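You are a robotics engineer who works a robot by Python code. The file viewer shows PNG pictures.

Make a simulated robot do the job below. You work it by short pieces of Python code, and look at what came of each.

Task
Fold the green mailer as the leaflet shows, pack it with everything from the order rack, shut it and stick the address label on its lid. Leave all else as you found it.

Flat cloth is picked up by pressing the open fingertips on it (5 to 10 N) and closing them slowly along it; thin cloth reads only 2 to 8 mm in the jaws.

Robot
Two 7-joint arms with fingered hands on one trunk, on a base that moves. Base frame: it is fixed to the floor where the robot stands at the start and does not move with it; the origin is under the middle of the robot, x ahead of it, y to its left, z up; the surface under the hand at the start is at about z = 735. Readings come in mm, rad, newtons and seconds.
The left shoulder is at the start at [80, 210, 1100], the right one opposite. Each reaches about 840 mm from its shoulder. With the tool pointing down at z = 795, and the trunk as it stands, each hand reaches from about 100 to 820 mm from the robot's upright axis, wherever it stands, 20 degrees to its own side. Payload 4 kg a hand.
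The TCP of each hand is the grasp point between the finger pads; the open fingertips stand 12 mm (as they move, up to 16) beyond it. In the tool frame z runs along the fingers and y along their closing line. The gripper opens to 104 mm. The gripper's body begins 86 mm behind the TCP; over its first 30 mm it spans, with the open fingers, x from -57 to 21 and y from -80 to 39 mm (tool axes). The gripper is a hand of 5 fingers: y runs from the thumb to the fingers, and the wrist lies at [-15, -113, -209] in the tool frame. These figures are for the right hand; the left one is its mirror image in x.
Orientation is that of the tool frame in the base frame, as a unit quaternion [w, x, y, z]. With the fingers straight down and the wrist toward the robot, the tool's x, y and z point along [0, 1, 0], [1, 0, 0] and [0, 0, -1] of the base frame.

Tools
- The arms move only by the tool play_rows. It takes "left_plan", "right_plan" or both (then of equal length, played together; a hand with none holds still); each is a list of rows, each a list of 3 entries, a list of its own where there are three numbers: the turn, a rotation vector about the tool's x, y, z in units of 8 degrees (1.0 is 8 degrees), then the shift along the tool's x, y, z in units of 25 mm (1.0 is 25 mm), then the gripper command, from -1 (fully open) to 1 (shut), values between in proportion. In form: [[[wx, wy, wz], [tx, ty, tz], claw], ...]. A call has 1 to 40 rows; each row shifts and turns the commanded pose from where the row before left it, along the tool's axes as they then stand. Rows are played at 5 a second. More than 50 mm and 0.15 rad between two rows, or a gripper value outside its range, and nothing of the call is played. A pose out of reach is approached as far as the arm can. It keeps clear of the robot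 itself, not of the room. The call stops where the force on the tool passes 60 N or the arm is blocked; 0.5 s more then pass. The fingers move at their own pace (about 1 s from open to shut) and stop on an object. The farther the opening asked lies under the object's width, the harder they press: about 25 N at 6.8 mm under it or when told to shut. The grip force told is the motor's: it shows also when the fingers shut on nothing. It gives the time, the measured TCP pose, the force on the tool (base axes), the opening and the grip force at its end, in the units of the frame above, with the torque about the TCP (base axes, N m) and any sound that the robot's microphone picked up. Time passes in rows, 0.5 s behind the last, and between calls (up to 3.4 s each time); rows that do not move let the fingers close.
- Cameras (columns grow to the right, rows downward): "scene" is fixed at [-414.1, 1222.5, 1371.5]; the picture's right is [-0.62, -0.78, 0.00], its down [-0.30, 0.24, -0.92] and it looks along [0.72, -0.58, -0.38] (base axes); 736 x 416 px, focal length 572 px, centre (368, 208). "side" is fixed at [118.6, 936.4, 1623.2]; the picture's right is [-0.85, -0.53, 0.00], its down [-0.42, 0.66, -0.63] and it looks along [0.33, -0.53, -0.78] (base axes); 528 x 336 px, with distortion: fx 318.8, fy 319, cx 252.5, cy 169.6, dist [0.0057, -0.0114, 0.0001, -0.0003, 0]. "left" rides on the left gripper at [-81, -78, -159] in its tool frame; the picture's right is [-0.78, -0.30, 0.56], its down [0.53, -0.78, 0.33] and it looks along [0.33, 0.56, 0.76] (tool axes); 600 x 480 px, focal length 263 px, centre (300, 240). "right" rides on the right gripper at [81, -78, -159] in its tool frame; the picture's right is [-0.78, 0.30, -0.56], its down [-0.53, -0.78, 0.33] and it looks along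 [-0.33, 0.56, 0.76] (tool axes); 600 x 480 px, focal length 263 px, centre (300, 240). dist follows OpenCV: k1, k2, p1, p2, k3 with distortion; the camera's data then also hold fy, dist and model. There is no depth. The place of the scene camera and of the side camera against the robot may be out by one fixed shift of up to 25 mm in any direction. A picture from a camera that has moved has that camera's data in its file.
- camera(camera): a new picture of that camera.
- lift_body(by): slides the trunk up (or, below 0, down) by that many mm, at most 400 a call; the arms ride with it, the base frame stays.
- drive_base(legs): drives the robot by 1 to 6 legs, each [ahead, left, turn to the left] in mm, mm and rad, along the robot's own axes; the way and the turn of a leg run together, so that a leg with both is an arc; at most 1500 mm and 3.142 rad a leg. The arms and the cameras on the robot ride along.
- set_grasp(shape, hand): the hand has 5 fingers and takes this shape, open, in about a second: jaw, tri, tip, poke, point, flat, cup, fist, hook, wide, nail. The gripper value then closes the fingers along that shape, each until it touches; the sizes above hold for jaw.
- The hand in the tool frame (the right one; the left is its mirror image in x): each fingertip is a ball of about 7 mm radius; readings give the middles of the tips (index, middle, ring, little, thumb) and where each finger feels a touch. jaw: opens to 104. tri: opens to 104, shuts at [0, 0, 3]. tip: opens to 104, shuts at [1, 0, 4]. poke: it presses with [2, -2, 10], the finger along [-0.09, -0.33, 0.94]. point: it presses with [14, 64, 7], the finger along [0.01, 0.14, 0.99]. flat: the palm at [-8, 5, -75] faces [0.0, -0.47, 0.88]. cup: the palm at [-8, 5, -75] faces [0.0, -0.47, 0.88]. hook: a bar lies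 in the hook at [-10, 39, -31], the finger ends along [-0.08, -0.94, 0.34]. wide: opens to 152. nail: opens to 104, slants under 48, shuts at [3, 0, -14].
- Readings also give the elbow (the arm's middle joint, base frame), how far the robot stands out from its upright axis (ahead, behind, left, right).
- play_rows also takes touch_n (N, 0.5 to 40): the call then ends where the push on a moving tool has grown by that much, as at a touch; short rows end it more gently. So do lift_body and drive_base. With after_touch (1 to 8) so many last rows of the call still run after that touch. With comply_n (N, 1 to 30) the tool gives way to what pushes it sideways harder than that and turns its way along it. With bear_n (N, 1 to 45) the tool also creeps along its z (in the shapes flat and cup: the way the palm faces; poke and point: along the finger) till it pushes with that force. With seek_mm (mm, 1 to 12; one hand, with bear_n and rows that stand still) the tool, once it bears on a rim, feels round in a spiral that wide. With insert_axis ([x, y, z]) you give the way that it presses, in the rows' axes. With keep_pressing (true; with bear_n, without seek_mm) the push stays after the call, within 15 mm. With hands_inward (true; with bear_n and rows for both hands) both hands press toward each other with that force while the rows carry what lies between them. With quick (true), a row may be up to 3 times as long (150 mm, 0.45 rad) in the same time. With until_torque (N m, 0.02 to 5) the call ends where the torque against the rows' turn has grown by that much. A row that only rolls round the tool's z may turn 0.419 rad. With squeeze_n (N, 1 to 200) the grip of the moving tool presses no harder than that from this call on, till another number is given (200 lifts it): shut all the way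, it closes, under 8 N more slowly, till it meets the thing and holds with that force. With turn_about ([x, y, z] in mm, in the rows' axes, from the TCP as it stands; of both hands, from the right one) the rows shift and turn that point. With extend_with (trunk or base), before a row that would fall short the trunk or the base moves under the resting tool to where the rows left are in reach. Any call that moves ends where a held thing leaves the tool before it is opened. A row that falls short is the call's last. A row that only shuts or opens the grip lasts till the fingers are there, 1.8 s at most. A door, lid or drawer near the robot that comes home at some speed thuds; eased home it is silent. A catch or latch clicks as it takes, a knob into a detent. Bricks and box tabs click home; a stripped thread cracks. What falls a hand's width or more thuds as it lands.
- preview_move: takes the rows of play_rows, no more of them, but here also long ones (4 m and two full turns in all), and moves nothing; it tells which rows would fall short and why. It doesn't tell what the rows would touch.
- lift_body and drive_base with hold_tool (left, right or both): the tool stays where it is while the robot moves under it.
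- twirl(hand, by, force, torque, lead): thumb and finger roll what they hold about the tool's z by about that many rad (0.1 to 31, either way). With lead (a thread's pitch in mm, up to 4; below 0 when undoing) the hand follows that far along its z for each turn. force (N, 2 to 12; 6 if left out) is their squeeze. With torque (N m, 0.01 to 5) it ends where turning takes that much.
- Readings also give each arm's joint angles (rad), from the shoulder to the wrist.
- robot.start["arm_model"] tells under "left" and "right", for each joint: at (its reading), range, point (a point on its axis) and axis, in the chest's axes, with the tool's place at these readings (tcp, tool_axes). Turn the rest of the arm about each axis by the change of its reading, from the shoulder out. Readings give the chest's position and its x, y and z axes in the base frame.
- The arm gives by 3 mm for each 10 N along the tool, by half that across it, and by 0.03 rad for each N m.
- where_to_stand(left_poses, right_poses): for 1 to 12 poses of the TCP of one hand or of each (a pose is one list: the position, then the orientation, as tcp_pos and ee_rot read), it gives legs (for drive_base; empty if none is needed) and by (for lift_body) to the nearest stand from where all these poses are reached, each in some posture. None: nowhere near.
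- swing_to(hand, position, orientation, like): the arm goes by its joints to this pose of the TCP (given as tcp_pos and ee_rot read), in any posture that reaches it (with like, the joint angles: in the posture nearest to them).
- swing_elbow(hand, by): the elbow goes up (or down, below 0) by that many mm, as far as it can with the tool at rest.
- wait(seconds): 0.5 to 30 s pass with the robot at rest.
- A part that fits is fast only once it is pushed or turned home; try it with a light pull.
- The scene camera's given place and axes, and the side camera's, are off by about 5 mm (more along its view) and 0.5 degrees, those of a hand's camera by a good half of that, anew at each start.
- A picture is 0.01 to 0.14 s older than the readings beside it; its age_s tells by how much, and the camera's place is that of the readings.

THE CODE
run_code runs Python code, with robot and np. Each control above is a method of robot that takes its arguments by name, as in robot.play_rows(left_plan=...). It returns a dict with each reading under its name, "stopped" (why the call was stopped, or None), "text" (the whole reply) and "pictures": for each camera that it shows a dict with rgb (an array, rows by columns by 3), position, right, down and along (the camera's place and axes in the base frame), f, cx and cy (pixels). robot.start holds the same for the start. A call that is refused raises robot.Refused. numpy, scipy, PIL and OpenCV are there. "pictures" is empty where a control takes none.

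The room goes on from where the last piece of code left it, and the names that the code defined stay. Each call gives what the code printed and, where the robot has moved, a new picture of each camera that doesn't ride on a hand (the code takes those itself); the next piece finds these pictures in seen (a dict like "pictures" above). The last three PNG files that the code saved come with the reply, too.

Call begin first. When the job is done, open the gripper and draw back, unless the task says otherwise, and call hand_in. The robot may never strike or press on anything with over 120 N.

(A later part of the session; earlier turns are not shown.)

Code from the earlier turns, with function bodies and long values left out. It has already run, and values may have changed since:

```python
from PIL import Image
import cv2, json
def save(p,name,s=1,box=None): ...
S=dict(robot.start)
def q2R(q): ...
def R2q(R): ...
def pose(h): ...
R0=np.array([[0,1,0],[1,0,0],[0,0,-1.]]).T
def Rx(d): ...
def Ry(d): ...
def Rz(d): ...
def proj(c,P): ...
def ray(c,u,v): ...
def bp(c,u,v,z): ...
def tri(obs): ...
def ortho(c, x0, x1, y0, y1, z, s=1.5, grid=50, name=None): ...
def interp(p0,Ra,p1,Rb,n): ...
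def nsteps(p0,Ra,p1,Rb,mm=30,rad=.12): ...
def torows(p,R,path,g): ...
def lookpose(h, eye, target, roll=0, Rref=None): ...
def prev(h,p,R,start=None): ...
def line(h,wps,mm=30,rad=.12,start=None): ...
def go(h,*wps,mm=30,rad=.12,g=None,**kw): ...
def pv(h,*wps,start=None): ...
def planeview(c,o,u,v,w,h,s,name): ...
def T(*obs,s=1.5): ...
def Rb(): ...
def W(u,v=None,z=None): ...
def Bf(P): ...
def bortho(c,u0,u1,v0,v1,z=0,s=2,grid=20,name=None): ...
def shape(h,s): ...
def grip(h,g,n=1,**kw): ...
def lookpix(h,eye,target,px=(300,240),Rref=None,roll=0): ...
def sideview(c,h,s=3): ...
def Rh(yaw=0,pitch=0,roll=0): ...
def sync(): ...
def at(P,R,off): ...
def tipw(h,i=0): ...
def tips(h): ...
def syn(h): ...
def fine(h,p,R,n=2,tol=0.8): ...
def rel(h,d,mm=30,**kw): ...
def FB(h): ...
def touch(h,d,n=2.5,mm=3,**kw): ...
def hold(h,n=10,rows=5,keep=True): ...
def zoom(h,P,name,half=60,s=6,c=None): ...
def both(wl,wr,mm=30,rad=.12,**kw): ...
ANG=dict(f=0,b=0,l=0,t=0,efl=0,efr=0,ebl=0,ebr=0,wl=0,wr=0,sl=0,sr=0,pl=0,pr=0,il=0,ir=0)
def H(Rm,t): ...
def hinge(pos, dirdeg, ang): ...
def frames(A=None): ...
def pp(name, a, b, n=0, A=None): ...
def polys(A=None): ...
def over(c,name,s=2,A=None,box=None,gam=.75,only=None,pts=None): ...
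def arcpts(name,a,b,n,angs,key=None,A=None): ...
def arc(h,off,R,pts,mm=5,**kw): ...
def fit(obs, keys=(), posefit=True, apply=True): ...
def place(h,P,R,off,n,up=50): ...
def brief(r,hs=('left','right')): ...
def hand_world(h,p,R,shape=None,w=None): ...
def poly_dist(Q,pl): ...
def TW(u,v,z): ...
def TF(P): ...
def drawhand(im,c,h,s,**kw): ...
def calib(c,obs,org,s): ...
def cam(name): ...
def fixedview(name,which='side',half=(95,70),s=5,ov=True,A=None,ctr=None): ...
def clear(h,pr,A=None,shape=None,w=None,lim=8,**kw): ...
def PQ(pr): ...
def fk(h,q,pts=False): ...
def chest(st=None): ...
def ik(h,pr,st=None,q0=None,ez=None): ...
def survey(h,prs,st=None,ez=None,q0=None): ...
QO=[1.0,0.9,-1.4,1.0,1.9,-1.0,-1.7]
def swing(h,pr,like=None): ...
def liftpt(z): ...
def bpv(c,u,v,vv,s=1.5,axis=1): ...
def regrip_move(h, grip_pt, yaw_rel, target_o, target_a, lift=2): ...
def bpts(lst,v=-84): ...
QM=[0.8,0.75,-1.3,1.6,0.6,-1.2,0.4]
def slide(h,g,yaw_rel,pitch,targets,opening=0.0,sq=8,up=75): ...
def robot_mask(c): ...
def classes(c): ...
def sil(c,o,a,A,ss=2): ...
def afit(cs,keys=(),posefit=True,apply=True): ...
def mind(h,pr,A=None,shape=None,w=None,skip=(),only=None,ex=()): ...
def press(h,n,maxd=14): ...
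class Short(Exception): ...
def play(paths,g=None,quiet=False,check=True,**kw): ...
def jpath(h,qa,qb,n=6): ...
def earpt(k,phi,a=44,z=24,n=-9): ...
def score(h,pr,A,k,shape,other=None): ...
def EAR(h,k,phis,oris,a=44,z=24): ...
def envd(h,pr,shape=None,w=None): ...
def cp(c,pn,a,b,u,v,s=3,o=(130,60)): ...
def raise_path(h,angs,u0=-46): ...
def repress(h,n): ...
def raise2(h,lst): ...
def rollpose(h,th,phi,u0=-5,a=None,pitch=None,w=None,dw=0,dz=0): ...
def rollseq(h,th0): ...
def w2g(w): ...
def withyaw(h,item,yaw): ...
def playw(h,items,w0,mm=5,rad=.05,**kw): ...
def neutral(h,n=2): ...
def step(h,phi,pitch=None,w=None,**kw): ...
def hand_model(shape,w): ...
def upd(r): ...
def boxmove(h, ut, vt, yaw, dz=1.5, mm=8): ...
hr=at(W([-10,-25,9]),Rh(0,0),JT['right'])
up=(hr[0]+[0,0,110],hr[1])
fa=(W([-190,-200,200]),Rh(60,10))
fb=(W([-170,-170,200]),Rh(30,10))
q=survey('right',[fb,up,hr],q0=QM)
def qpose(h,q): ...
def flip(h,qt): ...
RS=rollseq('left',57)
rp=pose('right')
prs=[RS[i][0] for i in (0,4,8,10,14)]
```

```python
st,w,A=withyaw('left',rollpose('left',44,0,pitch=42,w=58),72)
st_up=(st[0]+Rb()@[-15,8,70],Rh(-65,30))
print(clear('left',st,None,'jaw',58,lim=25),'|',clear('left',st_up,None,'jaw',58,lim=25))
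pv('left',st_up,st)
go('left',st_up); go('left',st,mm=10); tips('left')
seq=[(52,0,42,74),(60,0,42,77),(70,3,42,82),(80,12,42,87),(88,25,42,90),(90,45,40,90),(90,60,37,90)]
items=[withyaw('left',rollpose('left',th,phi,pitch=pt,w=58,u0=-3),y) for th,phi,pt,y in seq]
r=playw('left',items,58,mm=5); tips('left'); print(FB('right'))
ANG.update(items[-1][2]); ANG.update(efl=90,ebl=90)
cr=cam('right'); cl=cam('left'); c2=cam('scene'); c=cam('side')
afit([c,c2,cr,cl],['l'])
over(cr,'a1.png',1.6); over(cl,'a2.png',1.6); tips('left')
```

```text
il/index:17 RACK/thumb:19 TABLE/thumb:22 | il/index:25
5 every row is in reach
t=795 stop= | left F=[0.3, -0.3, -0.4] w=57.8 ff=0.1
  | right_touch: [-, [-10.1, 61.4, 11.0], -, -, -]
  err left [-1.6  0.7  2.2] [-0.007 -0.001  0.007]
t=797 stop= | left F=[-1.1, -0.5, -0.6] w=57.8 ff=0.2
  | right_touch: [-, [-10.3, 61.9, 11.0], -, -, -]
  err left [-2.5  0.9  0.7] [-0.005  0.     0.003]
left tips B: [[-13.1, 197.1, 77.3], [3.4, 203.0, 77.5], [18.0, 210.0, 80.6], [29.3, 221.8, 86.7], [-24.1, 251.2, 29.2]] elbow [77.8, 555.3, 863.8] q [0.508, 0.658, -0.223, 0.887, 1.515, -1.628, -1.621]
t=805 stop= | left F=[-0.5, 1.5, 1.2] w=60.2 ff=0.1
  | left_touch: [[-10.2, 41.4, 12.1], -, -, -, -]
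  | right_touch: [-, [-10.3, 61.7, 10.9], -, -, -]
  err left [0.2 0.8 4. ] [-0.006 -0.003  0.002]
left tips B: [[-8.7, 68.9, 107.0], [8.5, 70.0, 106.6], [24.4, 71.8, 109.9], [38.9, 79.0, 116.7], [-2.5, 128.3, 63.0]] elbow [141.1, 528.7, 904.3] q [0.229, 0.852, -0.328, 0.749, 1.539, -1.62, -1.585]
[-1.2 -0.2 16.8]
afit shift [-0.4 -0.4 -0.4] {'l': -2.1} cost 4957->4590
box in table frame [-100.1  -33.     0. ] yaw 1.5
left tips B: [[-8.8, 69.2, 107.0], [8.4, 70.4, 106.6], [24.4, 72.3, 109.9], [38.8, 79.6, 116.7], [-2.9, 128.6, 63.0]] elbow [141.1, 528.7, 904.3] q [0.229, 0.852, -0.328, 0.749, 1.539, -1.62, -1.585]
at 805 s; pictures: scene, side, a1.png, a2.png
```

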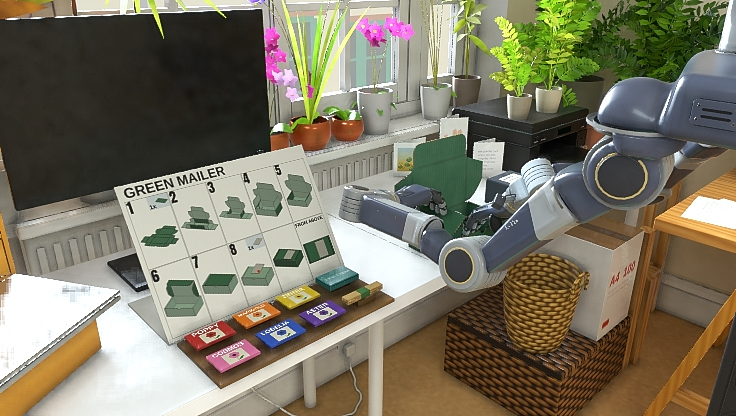

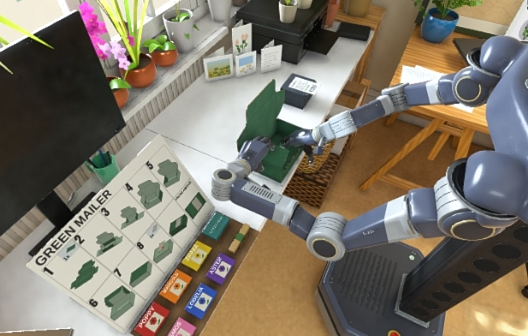

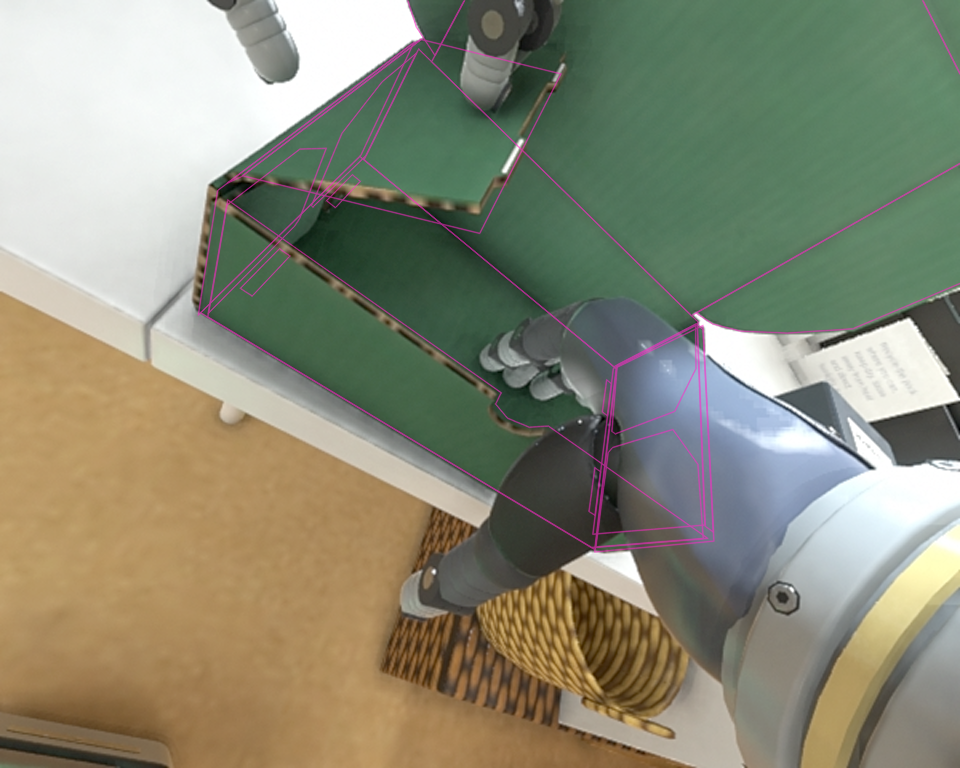

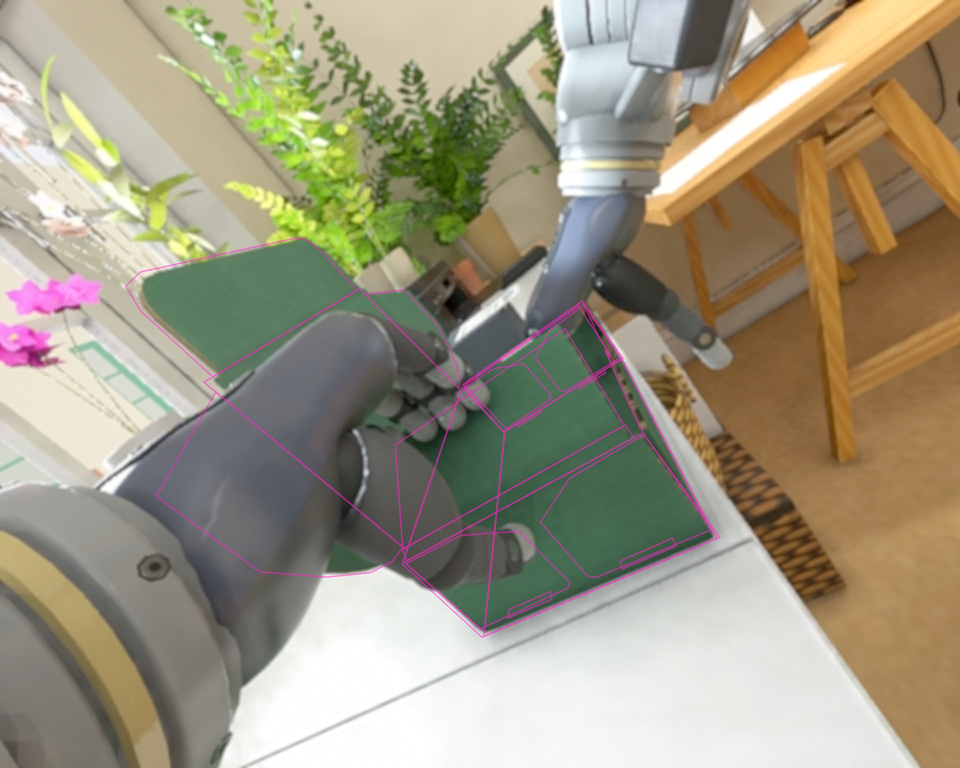

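```python
ANG['l']=1; syn('left')
for phi,pt,w in [(75,33,58),(90,28,58),(105,None,None),(120,None,None),(135,None,None),(150,None,None),(160,None,None)]:
    A=step('left',phi,pt,w,u0=-3)
ANG.update(A); print(FB('right'))
cr=cam('right'); cl=cam('left')
over(cr,'a1.png',1.6); over(cl,'a2.png',1.6)
```

```text
phi 75 w 58.0/58.3 ff 0.0 F [0.8 0.9 1.3] mid [ 6.8 59.8 89.9] th [ -3.8 122.   51.1] ['left_touch: [-, [10.1, 36.0, 12.3], -, -, -]']
phi 90 w 58.0/58.4 ff 0.0 F [-1.1 -1.7  2. ] mid [ 8.4 57.4 78. ] th [ -2.8 121.1  43.9] ['left_touch: [-, [9.9, 35.7, 10.8], -, -, -]']
phi 105 w 49.6/49.8 ff 0.2 F [-1.1 -0.6  1.7] mid [ 8.  57.4 66.3] th [ -3.6 119.4  44.1] ['left_touch: [-, [13.0, 31.4, 11.5], -, -, -]']
phi 120 w 44.2/44.1 ff 0.1 F [-0.1 -1.1  1. ] mid [ 7.2 59.3 57.2] th [ -3.6 119.3  45.9] ['left_touch: [-, [13.1, 28.4, 12.1], -, -, -]']
phi 135 w 36.7/38.3 ff 5.2 F [0.4 0.8 3.3] mid [ 5.9 63.9 47.7] th [ -4.9 114.5  42.6] ['left_touch: [[-6.3, 20.6, 7.5], [15.2, 24.1, 9.9], [29.5, 19.3, 7.4], -, [0.2, -18.0, 3.2]]']
phi 150 w 28.2/32.3 ff 6.2 F [-1.1 -0.2  2.4] mid [ 7.  71.4 36.8] th [ -3.5 114.8  36.8] ['left_touch: [[-6.2, 17.9, 6.5], [10.9, 17.8, 7.2], -, -, [-0.6, -14.1, 3.2]]']
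phi 160 w 22.2/24.4 ff 12.7 F [0.7 2.3 3.4] mid [ 8.1 82.1 34.8] th [ -3.2 114.1  37.1] ['left_touch: [[-5.4, 11.8, 4.4], [11.1, 13.2, 4.4], -, -, [0.1, -9.3, 1.7]]']
[-1.1  0.4 17.7]
at 816 s; pictures: scene, side, a1.png, a2.png
```

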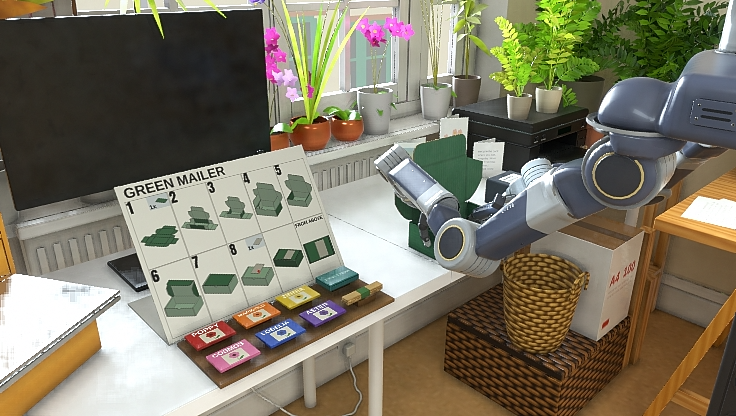

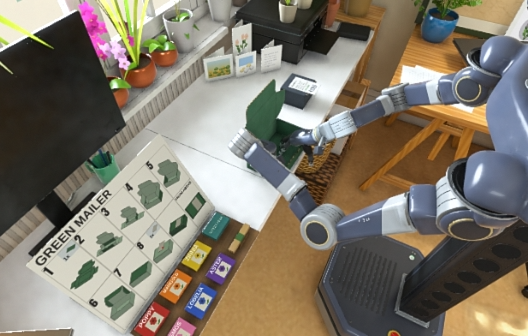

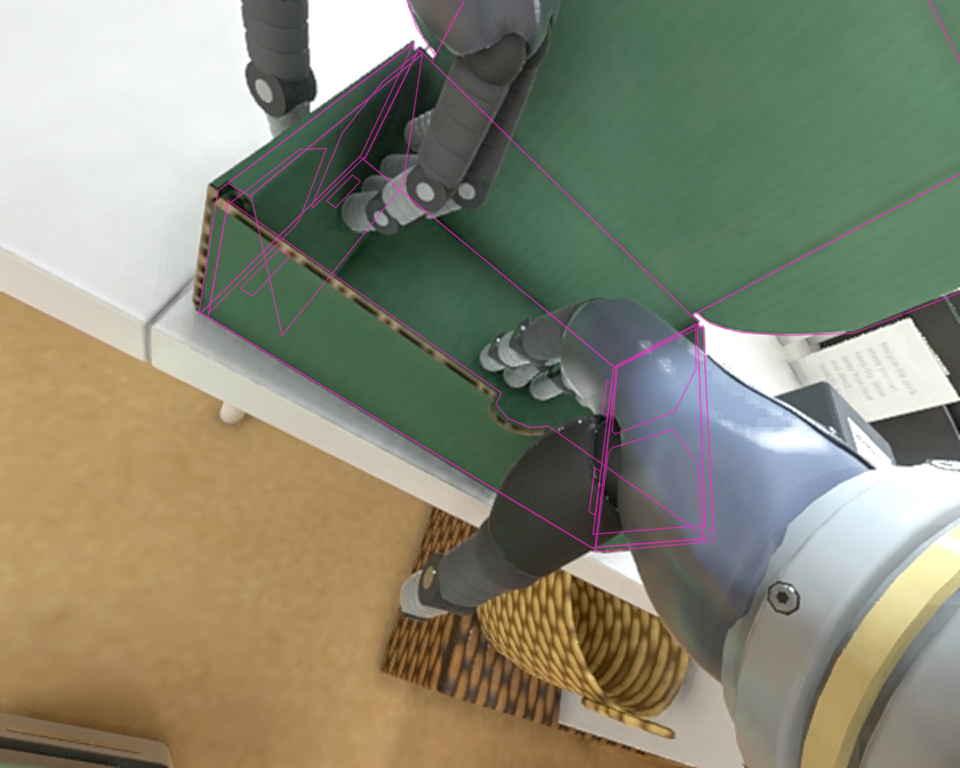

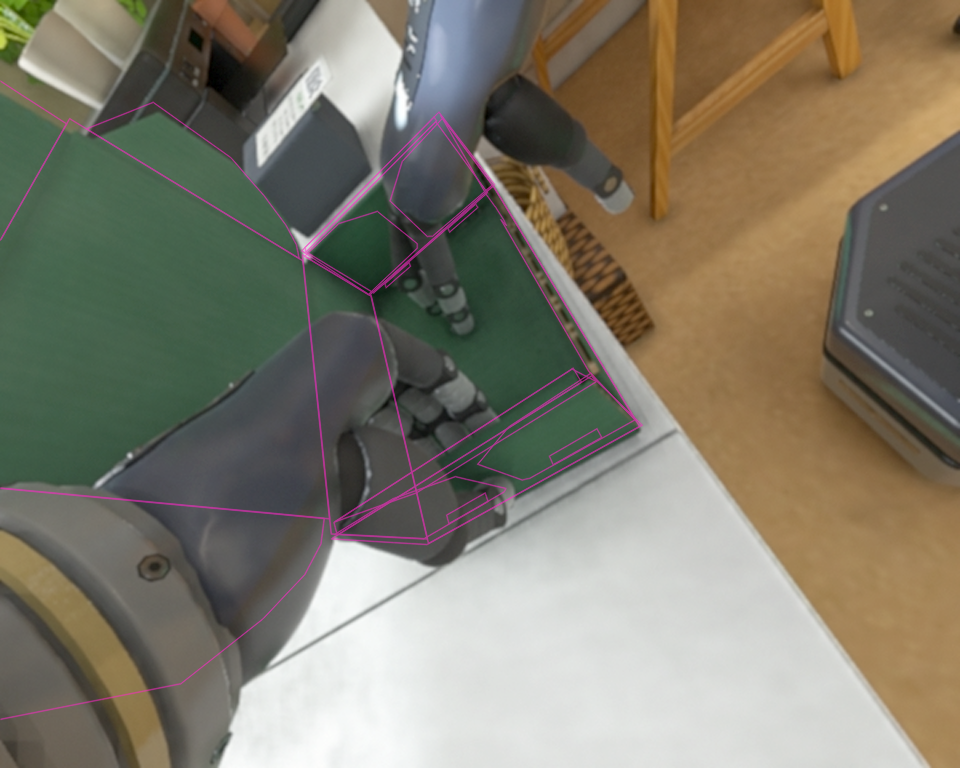

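```python
A=step('left',166,None,None,u0=-3,dz=2)
pr=(W([-3,96,39]),Rh(-90,0))
path=line('left',[pr],mm=2)
r=play({'left':path+[path[-1]]*2},g={'left':[w2g(23)]*2+[w2g(28)]*2}); tips('left')
syn('left')
r=go('left',(W([-3,95.5,17.5]),Rh(-90,0)),mm=3); tips('left')
for w,v in ((22,98.5),(16,101.5),(11,103),(5,103.5)):
    path=line('left',[(W([-3,v,17.5]),Rh(-90,0))],mm=1.5)
    r=play({'left':path+[path[-1]]},g={'left':w2g(w)},quiet=True)
    print(w,r['left_width'],r['left_finger_force'],FB('left'),FB('right'))
tips('left')
cr=cam('right'); save(cr,'a1.png',3,(100,0,360,230))
```

```text
phi 166 w 18.5/20.2 ff 7.4 F [-0.6 -2.1  0.1] mid [ 6.5 84.4 34.2] th [ -3.9 115.6  34.3] ['left_touch: [[-6.0, 11.8, 4.8], [10.7, 13.3, 6.0], [26.8, 10.4, 2.3], -, [0.3, -8.2, 2.7]]']
t=821 stop= | left F=[0.0, 0.6, -1.0] w=29.9 ff=8.8
  | left_touch: [[-5.9, 16.7, 6.5], -, [27.6, 13.6, 3.3], -, [0.3, -13.6, 2.4]]
  | right_touch: [-, [-10.7, 62.5, 12.4], -, -, -]
  err left [-1.1 -1.7  0. ] [ 0.    -0.004 -0.003]
left tips B: [[-10.3, 72.5, 35.5], [7.2, 72.3, 34.5], [23.4, 74.9, 38.7], [38.9, 74.6, 51.7], [-4.0, 113.6, 36.7]] elbow [160.8, 521.0, 919.2] q [0.143, 0.927, -0.593, 0.909, 1.089, -1.534, -1.269]
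t=823 stop= | left F=[-0.6, -1.2, 3.7] w=29.0 ff=3.8
  | left_touch: [[-6.0, 14.7, 6.2], [11.3, 15.0, 6.0], [28.3, 13.7, 1.0], -, [0.2, -13.7, 1.7]]
  | right_touch: [-, [-10.9, 62.1, 11.5], -, -, -]
  err left [-0.6 -1.7  0.9] [ 0.004 -0.002 -0.003]
left tips B: [[-8.9, 72.4, 13.3], [6.7, 72.6, 14.8], [24.0, 74.3, 18.0], [39.1, 75.6, 30.8], [-3.4, 113.1, 16.2]] elbow [159.8, 514.7, 915.1] q [0.131, 0.911, -0.595, 0.862, 1.082, -1.497, -1.307]
22 24.9 10.8 [ 1.  -2.5  4. ] [-1.1  1.  17.1]
16 17.3 15.1 [1.2 2.6 0.1] [-2.   0.7 16.9]
11 14.1 14.6 [ 1.1  3.2 -0.1] [-0.8 -0.1 18.2]
5 10.5 21.8 [1.1 2.5 0.4] [-1.6 -0.5 16.6]
left tips B: [[-9.7, 95.9, 14.0], [8.3, 94.7, 14.4], [23.1, 94.6, 18.1], [38.1, 95.0, 28.9], [-3.2, 113.3, 16.2]] elbow [154.8, 527.0, 919.2] q [0.162, 0.915, -0.627, 0.866, 1.103, -1.501, -1.311]
at 828 s; pictures: scene, side, a1.png
```

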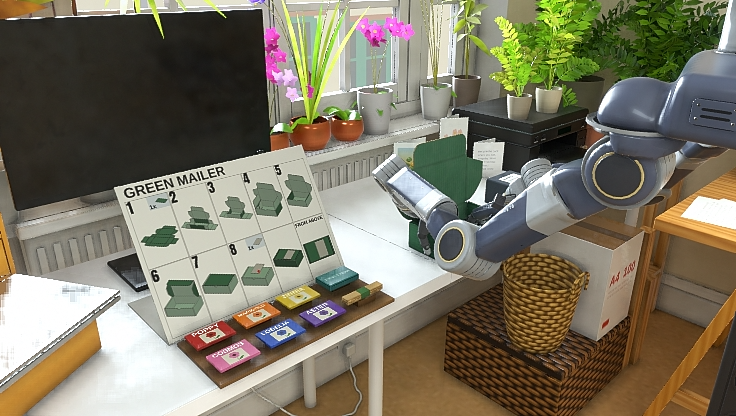

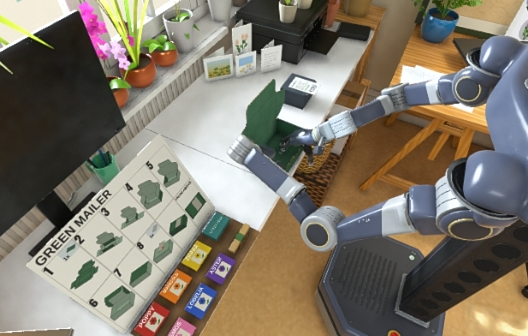

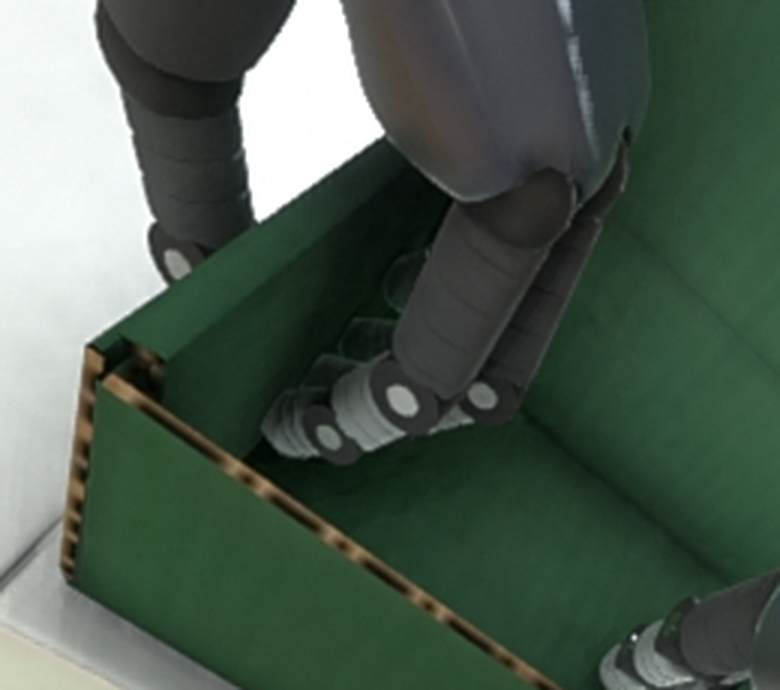

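```python
r=grip('left',1.0,4); print(r['left_width'],r['left_finger_force']); tips('left')
for w in (8,12,20,28):
    r=grip('left',w2g(w),2); print(w,r['left_width'],r['left_finger_force'])
cr=cam('right'); save(cr,'a1.png',3,(100,0,360,230))
```

```text
8.0 24.7
left tips B: [[-9.7, 95.5, 14.3], [6.3, 95.9, 14.0], [23.1, 94.6, 17.3], [39.0, 94.2, 30.5], [-4.5, 113.9, 15.9]] elbow [155.1, 525.5, 917.2] q [0.161, 0.916, -0.627, 0.864, 1.105, -1.503, -1.309]
8 8.2 0.0
  !! heard: click, click
12 14.2 13.9
  !! heard: click, click
20 16.9 0.1
28 27.3 0.1
at 835 s; pictures: scene, side, a1.png
```

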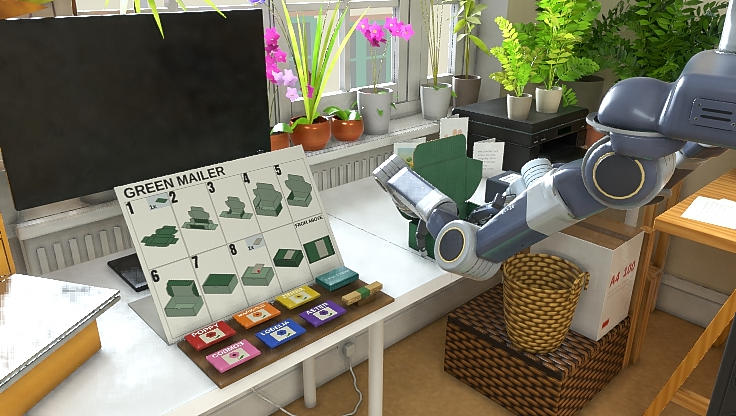

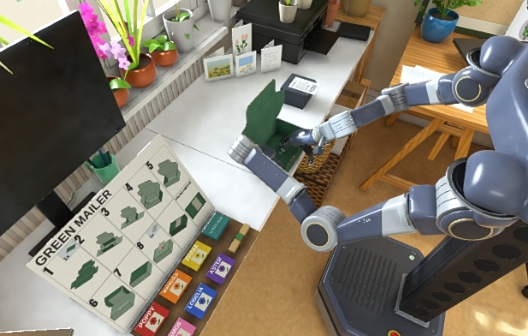

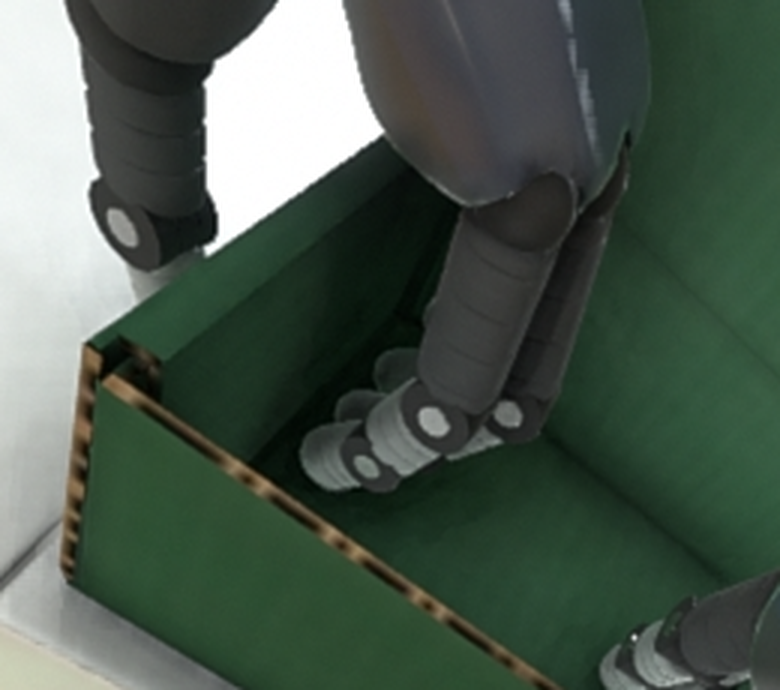

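```python
syn('left'); rel('left',[0,0,80],mm=10,quiet=True); rel('left',[-20,70,30],quiet=True)
syn('right'); rel('right',[0,0,10],mm=4,quiet=True); rel('right',[0,0,75],mm=15,quiet=True)
ANG.update(pl=90,il=90,sl=90)
go('right',(W([-25,-45,100]),Rh(30,0)),mm=15)
cr=cam('right'); cl=cam('left'); c2=cam('scene'); c=cam('side')
afit([c,c2,cr,cl],['l','t','wl','wr'])
over(cr,'a1.png',1.6)
uv=proj(cr,W([0,98,25])); save(cr,'a2.png',5,(max(0,int(uv[0]-90)),max(0,int(uv[1]-70)),int(uv[0]+90),int(uv[1]+70)))
over(cl,'a3.png',1.6)
```

```text
t=844 stop= | right F=[0.1, 0.7, -0.5] w=95.5 ff=0.0
  err right [ -0.5  -2.7 -10.4] [-0.001  0.039 -0.005]
afit shift [-3.   1.5 -0.2] {'l': 0.6, 't': -0.8, 'wl': -3.8, 'wr': 5.0} cost 4196->3445
box in table frame [-103.   -31.4    0. ] yaw 1.4
at 845 s; pictures: scene, side, a1.png, a2.png, a3.png
```

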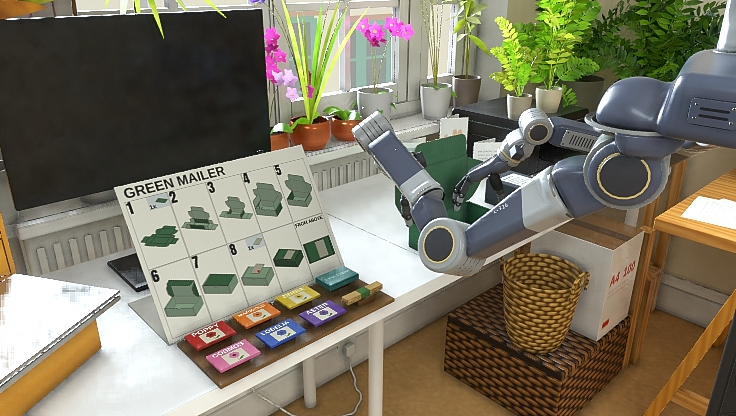

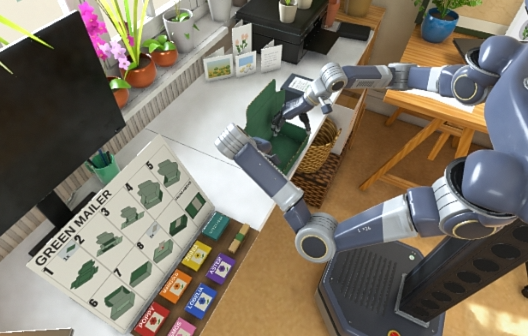

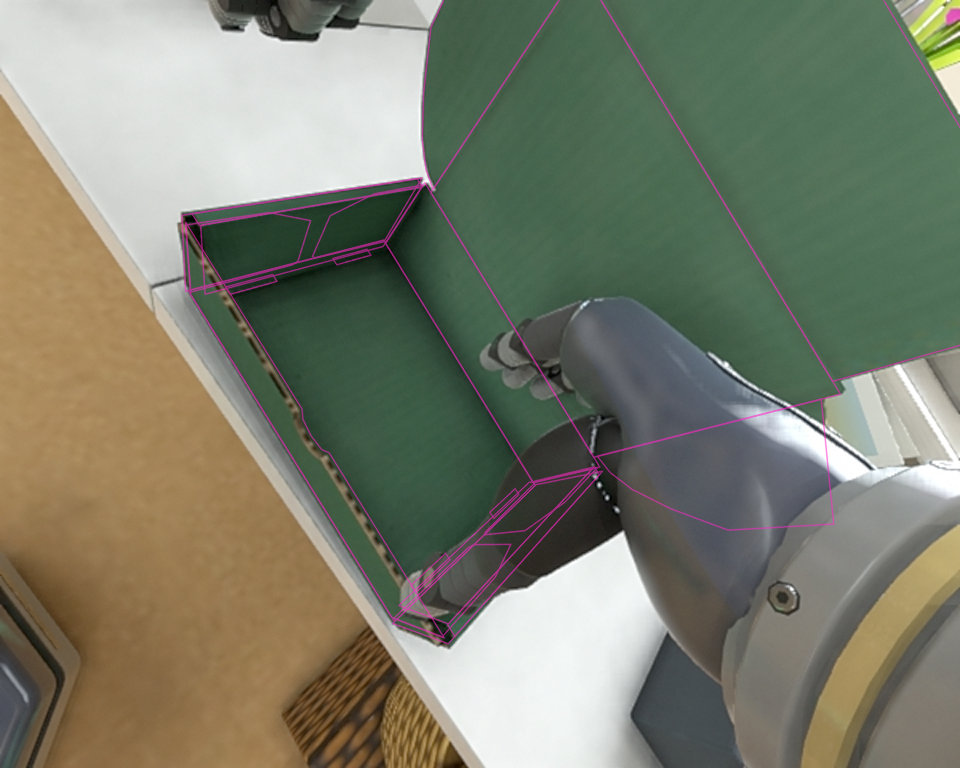

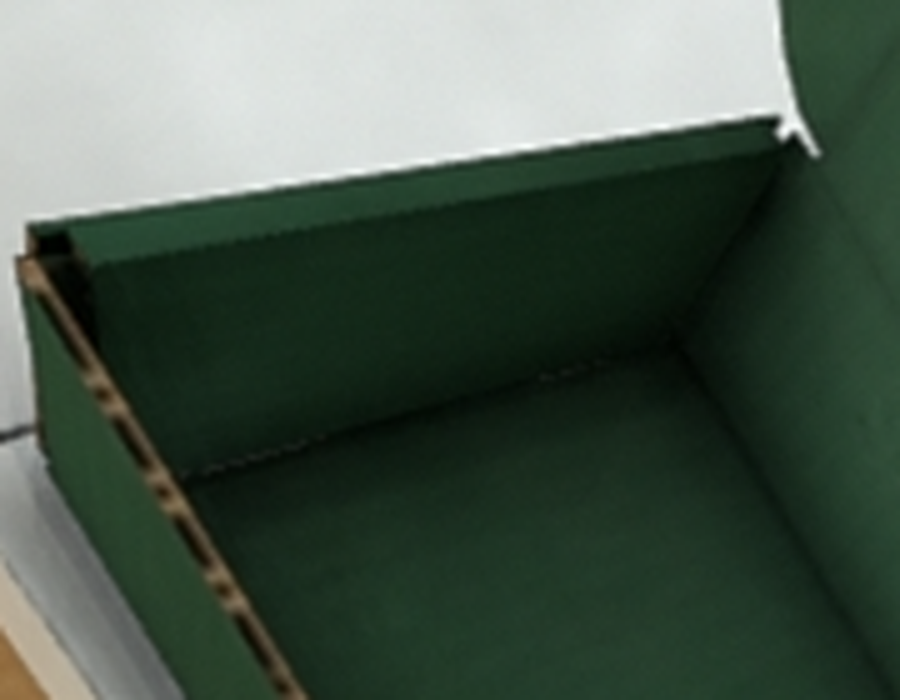

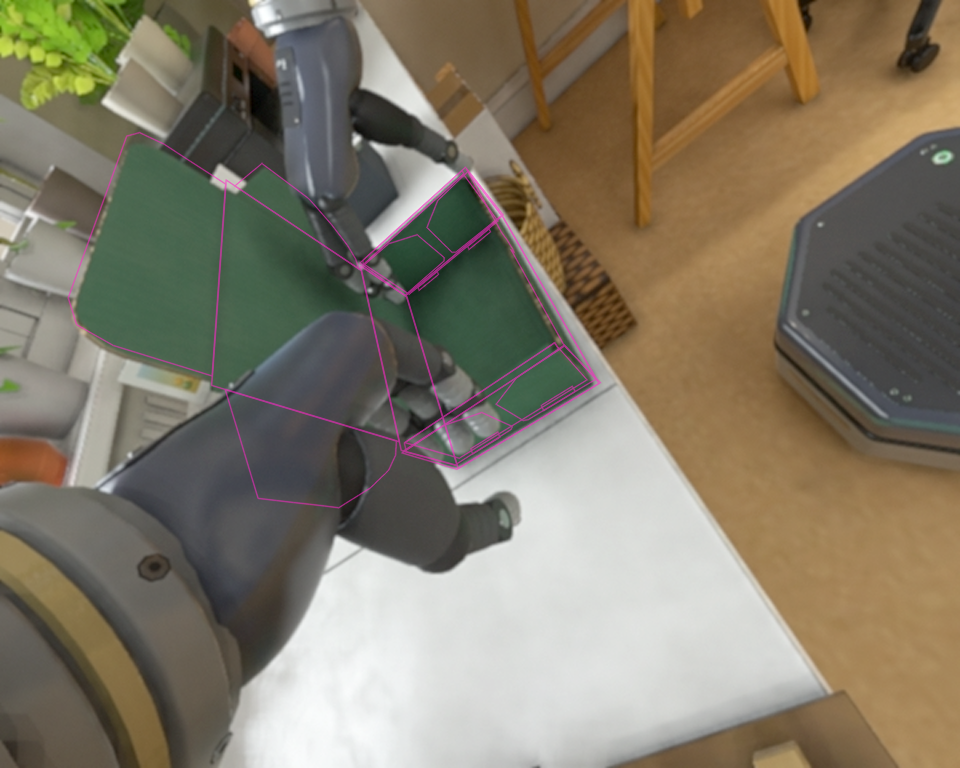

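```python
sync()
go('right',(W([-60,-90,130]),Rh(25,5)),(W([-150,-170,150]),Rh(15,10)))
def Rt(yaw=0,pitch=0,roll=0): return Rz(3.8+yaw)@Ry(-pitch)@Rx(roll)@R0
shape('left','tri'); 
v1=(TW(-110,330,120),Rt(-45,0))
pv('left',(TW(-140,220,140),Rt(-70,0)),v1)
go('left',(TW(-140,220,140),Rt(-70,0)),v1); tips('left')
k1=cam('left'); save(k1,'a1.png',1.6)
```

```text
t=849 stop= | right F=[-0.2, 0.2, -0.1] w=95.5 ff=0.0
  err right [ 0.4 -1.8 -0.3] [0.003 0.003 0.005]
5 every row is in reach
t=853 stop= | left F=[-0.8, 0.0, 0.1] w=101.5 ff=0.0
  err left [ 0.7 -0.5  5.4] [-0.005 -0.002  0.004]
left tips B: [[15.5, 314.6, 123.5], [27.6, 326.5, 121.9], [-10.3, 384.0, 180.6], [-3.9, 392.4, 186.3], [-65.8, 400.7, 123.7]] elbow [86.7, 617.7, 905.4] q [0.695, 0.855, -0.424, 1.321, 0.909, -1.693, -0.826]
at 853 s; pictures: scene, side, a1.png
```

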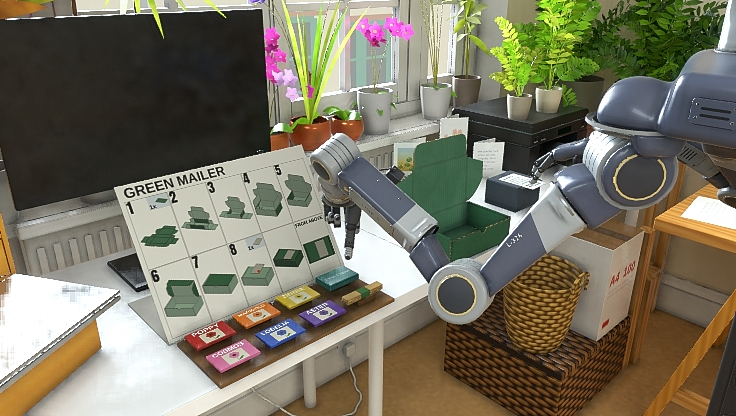

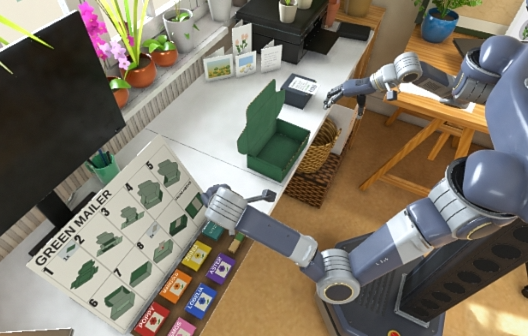

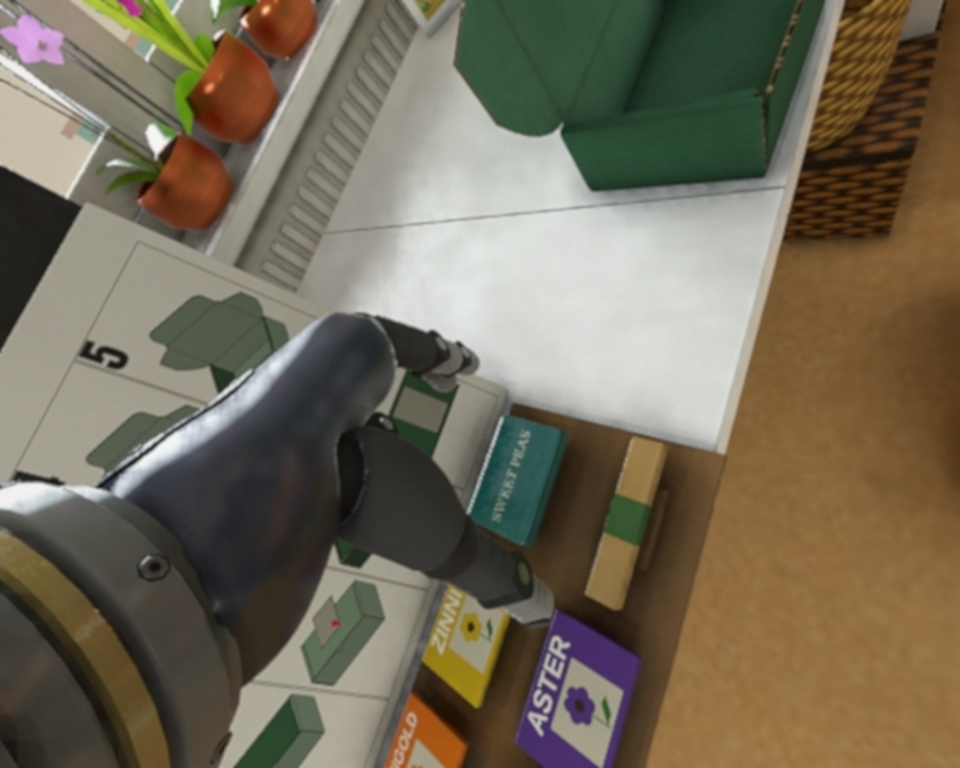

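```python
rel('right',[-50,-70,0],quiet=True)
r=upd(robot.drive_base(legs=[[0,130,0]])); sync(); print(S['robot x, y, heading'], TF(pose('left')[0]))
K={}
for i,(u,v,z,y,p) in enumerate([(-110,470,110,-45,0),(-110,600,110,-45,0),(-110,700,110,-40,0),(-130,620,90,0,15),(-130,470,90,0,15),(-130,350,90,0,15)]):
    go('left',(TW(u,v,z),Rt(y,p)),quiet=True); upd(robot.wait(seconds=.5)); K[i]=cam('left')
im=[cv2.resize(K[i]['rgb'],None,fx=1.2,fy=1.2,interpolation=cv2.INTER_CUBIC) for i in range(6)]
Image.fromarray(np.hstack(im[:2])).save('a1.png'); Image.fromarray(np.hstack(im[2:4])).save('a2.png'); Image.fromarray(np.hstack(im[4:])).save('a3.png')
```

```text
[-134.1, 373.6, 0.078] [-110.96982979  458.26249723  126.2       ]
at 872 s; pictures: scene, side, a1.png, a2.png, a3.png
```

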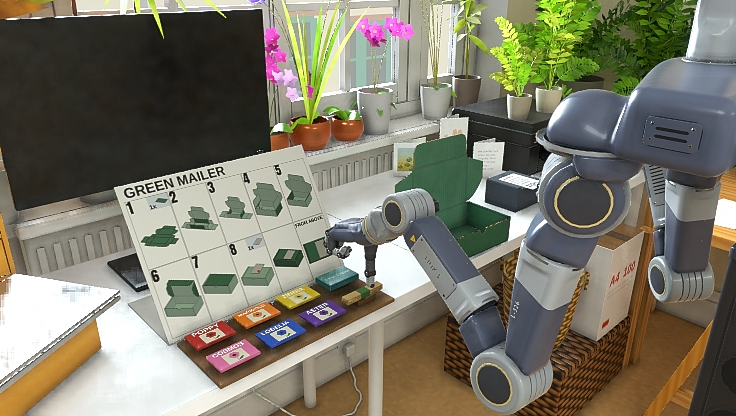

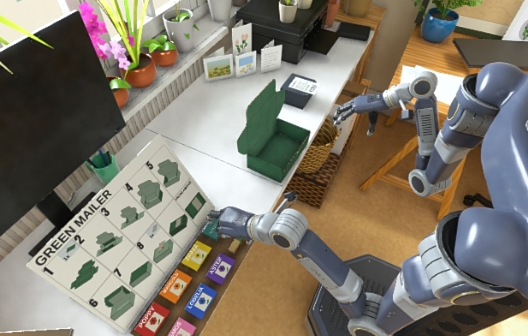

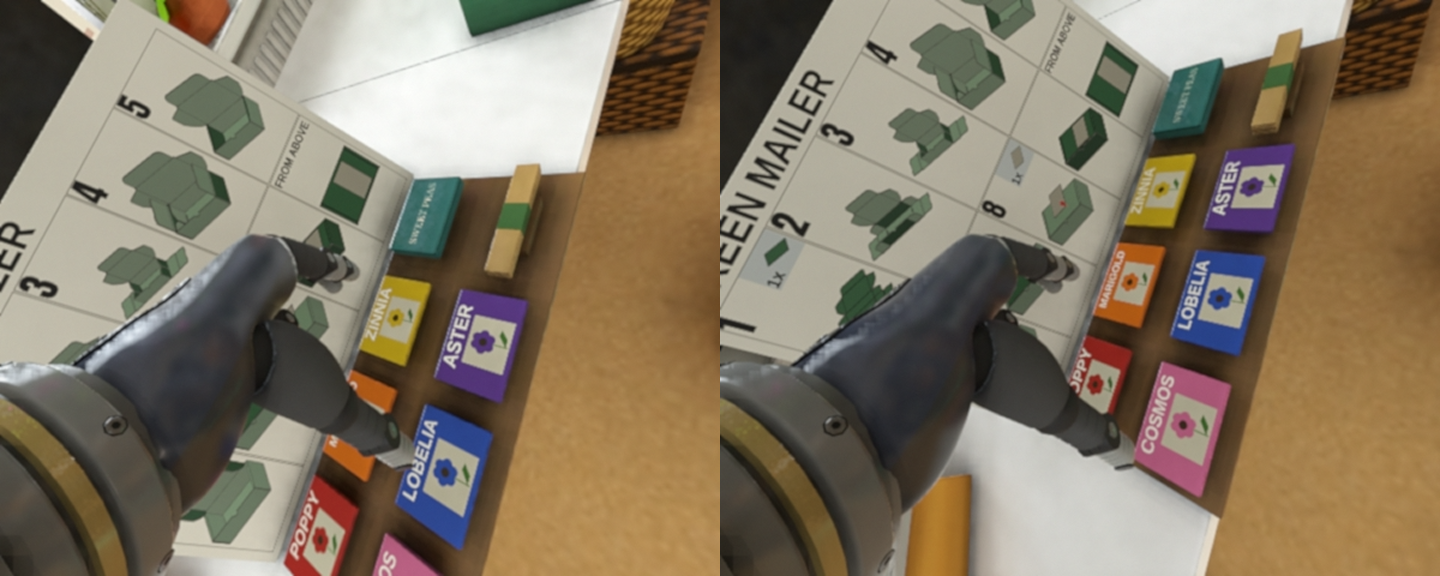

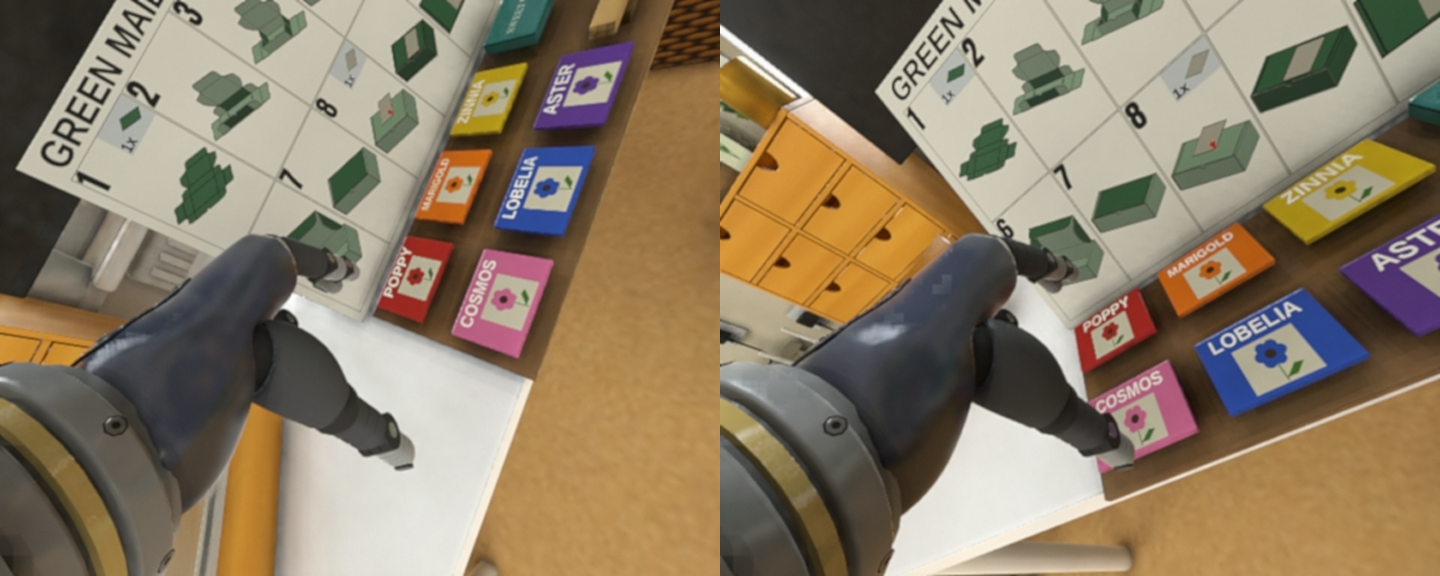

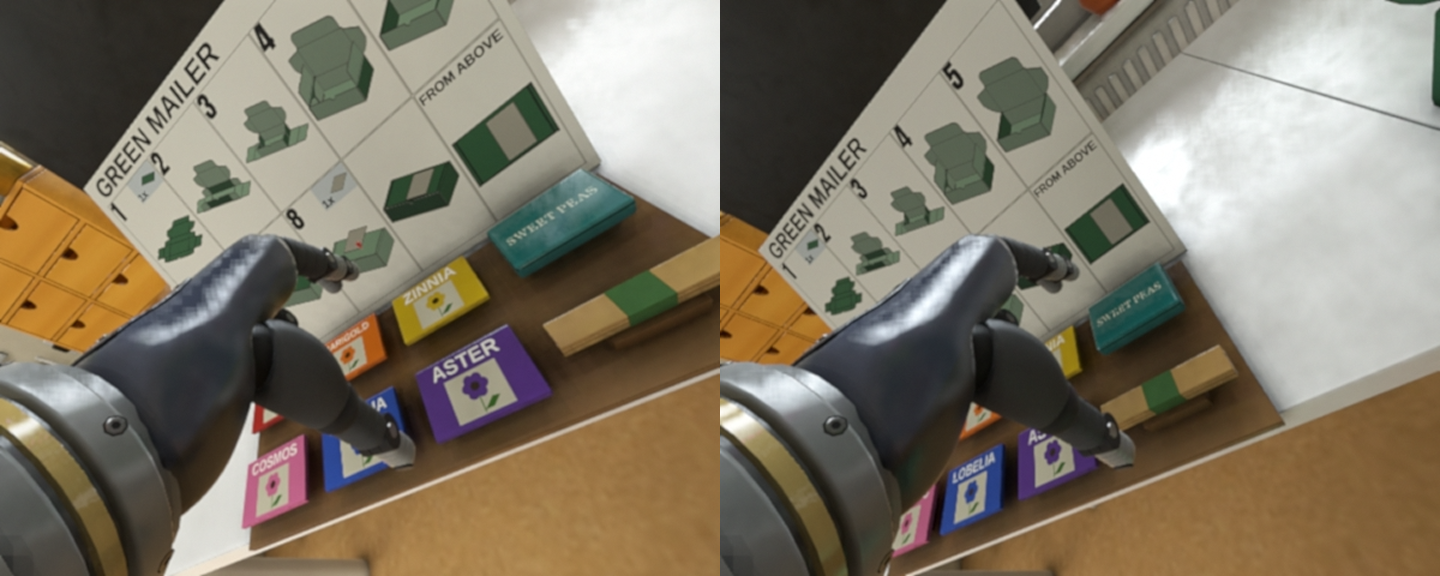

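```python
def TT(*obs):
    o=[]
    for k,u,v in obs:
        o.append((K[k],(u-(720 if k%2 else 0))/1.2,v/1.2))
    A_=np.zeros((3,3));b=np.zeros(3);rs=[]
    for c,u,v in o:
        d=ray(c,u,v); d=d/np.linalg.norm(d); M=np.eye(3)-np.outer(d,d); A_+=M; b+=M@c['position']; rs.append((M,c['position']))
    P=np.linalg.solve(A_,b); return np.round(TF(P),1),round(max(np.linalg.norm(M@(P-p)) for M,p in rs),1)
obs={'aster BR':[(0,462,289),(1,1233,148),(2,569,51),(4,509,324)],'aster FR':[(0,527,298),(1,1293,144),(2,633,41),(4,550,391)],'aster FL':[(0,501,401),(1,1276,231),(2,603,124),(4,438,441)],'aster BL':[(0,435,370),(1,1205,229),(2,535,126),(4,416,375)],
'lob BR':[(0,427,405),(1,1195,250),(2,526,148),(3,1303,288)],'lob FR':[(0,492,435),(1,1265,254),(2,594,145),(3,1368,353)],'lob FL':[(0,460,548),(1,1239,353),(2,564,234),(3,1231,413)],'lob BL':[(0,396,497),(1,1171,337),(2,496,229),(3,1196,344)],
'cos BR':[(1,1164,362),(2,485,249),(3,1170,360),(4,304,435)],'cos FR':[(1,1233,385),(2,553,257),(3,1198,431),(4,305,503)],'cos FL':[(1,1202,495),(2,519,357),(4,244,527)],'cos BL':[(1,1135,455),(2,452,334)],
'zin FR':[(0,431,281),(1,1195,154),(3,1434,167),(4,489,296)],'zin FL':[(0,404,365),(1,1175,226),(3,1307,240),(4,408,342)],'zin BL':[(1,1126,223),(3,1264,206),(4,392,303)],'zin BR':[(0,382,275),(1,1147,158),(4,466,257)],
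'mar FR':[(1,1166,246),(2,492,149),(3,1274,258)],'mar FL':[(1,1142,326),(2,464,222),(3,1180,315)],'mar BL':[(1,1093,314),(2,416,218),(3,1158,274)],'mar BR':[(1,1120,243),(2,446,150),(3,1245,222)],
'pop FR':[(1,1132,350),(2,453,242),(3,1156,330)],'pop FL':[(2,422,322),(3,1087,371),(4,255,432)],'pop BR':[(0,317,476),(1,1087,336),(3,1141,289)],
'tin BR':[(0,415,178),(4,584,169),(5,1160,264)],'tin FR':[(0,459,178),(4,634,200),(5,1182,298)],'tin FL':[(0,437,256),(4,521,267),(5,1102,346)],'tin BL':[(0,390,249),(4,487,233),(5,1089,311)],
'bun BR':[(0,516,165),(1,1280,34),(5,1218,345)],'bun FR':[(0,539,165),(1,1302,29),(5,1236,369)],'bun FL':[(0,511,274),(1,1276,123),(4,561,348)],'bun BL':[(0,485,269),(1,1252,125),(4,543,324)],
'rack FR':[(0,584,173),(5,1283,424)],'rack FL':[(1,1217,517),(2,531,380),(3,1106,501)],'leaf BR':[(0,413,177),(4,600,165),(5,1186,249)],'leaf TL':[(2,17,169),(3,876,92),(4,84,187),(5,759,250)]}
CO={}
for k,o in obs.items(): CO[k],e=TT(*o); print(k,CO[k],e)
```

```text
aster BR [-123.9  400.2   26.6] 2.0
aster FR [-169.1  399.7   23.4] 2.9
aster FL [-170.3  474.2   20.8] 2.1
aster BL [-119.9  473.1   21.4] 5.3
lob BR [-119.9  496.2   22.1] 1.8
lob FR [-170.   496.    23.3] 1.6
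lob FL [-170.   570.2   20.5] 1.6
lob BL [-117.2  570.5   14.8] 2.5
cos BR [-121.2  592.9   22.7] 0.6
cos FR [-172.2  592.1   24.7] 2.0
cos FL [-170.9  666.6   20.5] 0.8
cos BL [-117.5  667.7   13.3] 0.1
zin FR [-90.1 399.5  21.3] 3.4
zin FL [-90.8 474.1  21. ] 2.1
zin BL [-43.6 476.3  24.1] 0.6
zin BR [-38.7 399.   20.5] 2.9
mar FR [-93.1 497.7  26.2] 0.7
mar FL [-93.9 571.1  24.1] 0.8
mar BL [-41.8 572.2  22.3] 1.1
mar BR [-42.2 493.9  20.2] 2.2
pop FR [-93.  592.5  24.6] 1.1
pop FL [-89.9 666.9  18. ] 1.2
pop BR [-39.4 593.4  16.2] 0.8
tin BR [-41.2 295.3  29. ] 1.5
tin FR [-84.7 293.6  24.1] 1.4
tin FL [-86.2 371.7  23.8] 2.8
tin BL [-41.7 374.4  28.8] 1.3
bun BR [-135.7  286.8   28.8] 0.5
bun FR [-152.2  285.1   25.3] 0.9
bun FL [-154.2  383.3   29.3] 1.5
bun BL [-136.2  382.9   30.5] 1.3
rack FR [-181.7  279.9    3. ] 1.4
rack FL [-181.4  678.3    3.9] 2.3
leaf BR [-14.1 271.1  -1.2] 1.4
leaf TL [131.8 689.9 261.9] 1.3
at 872 s; pictures: none, as the robot has not moved
```

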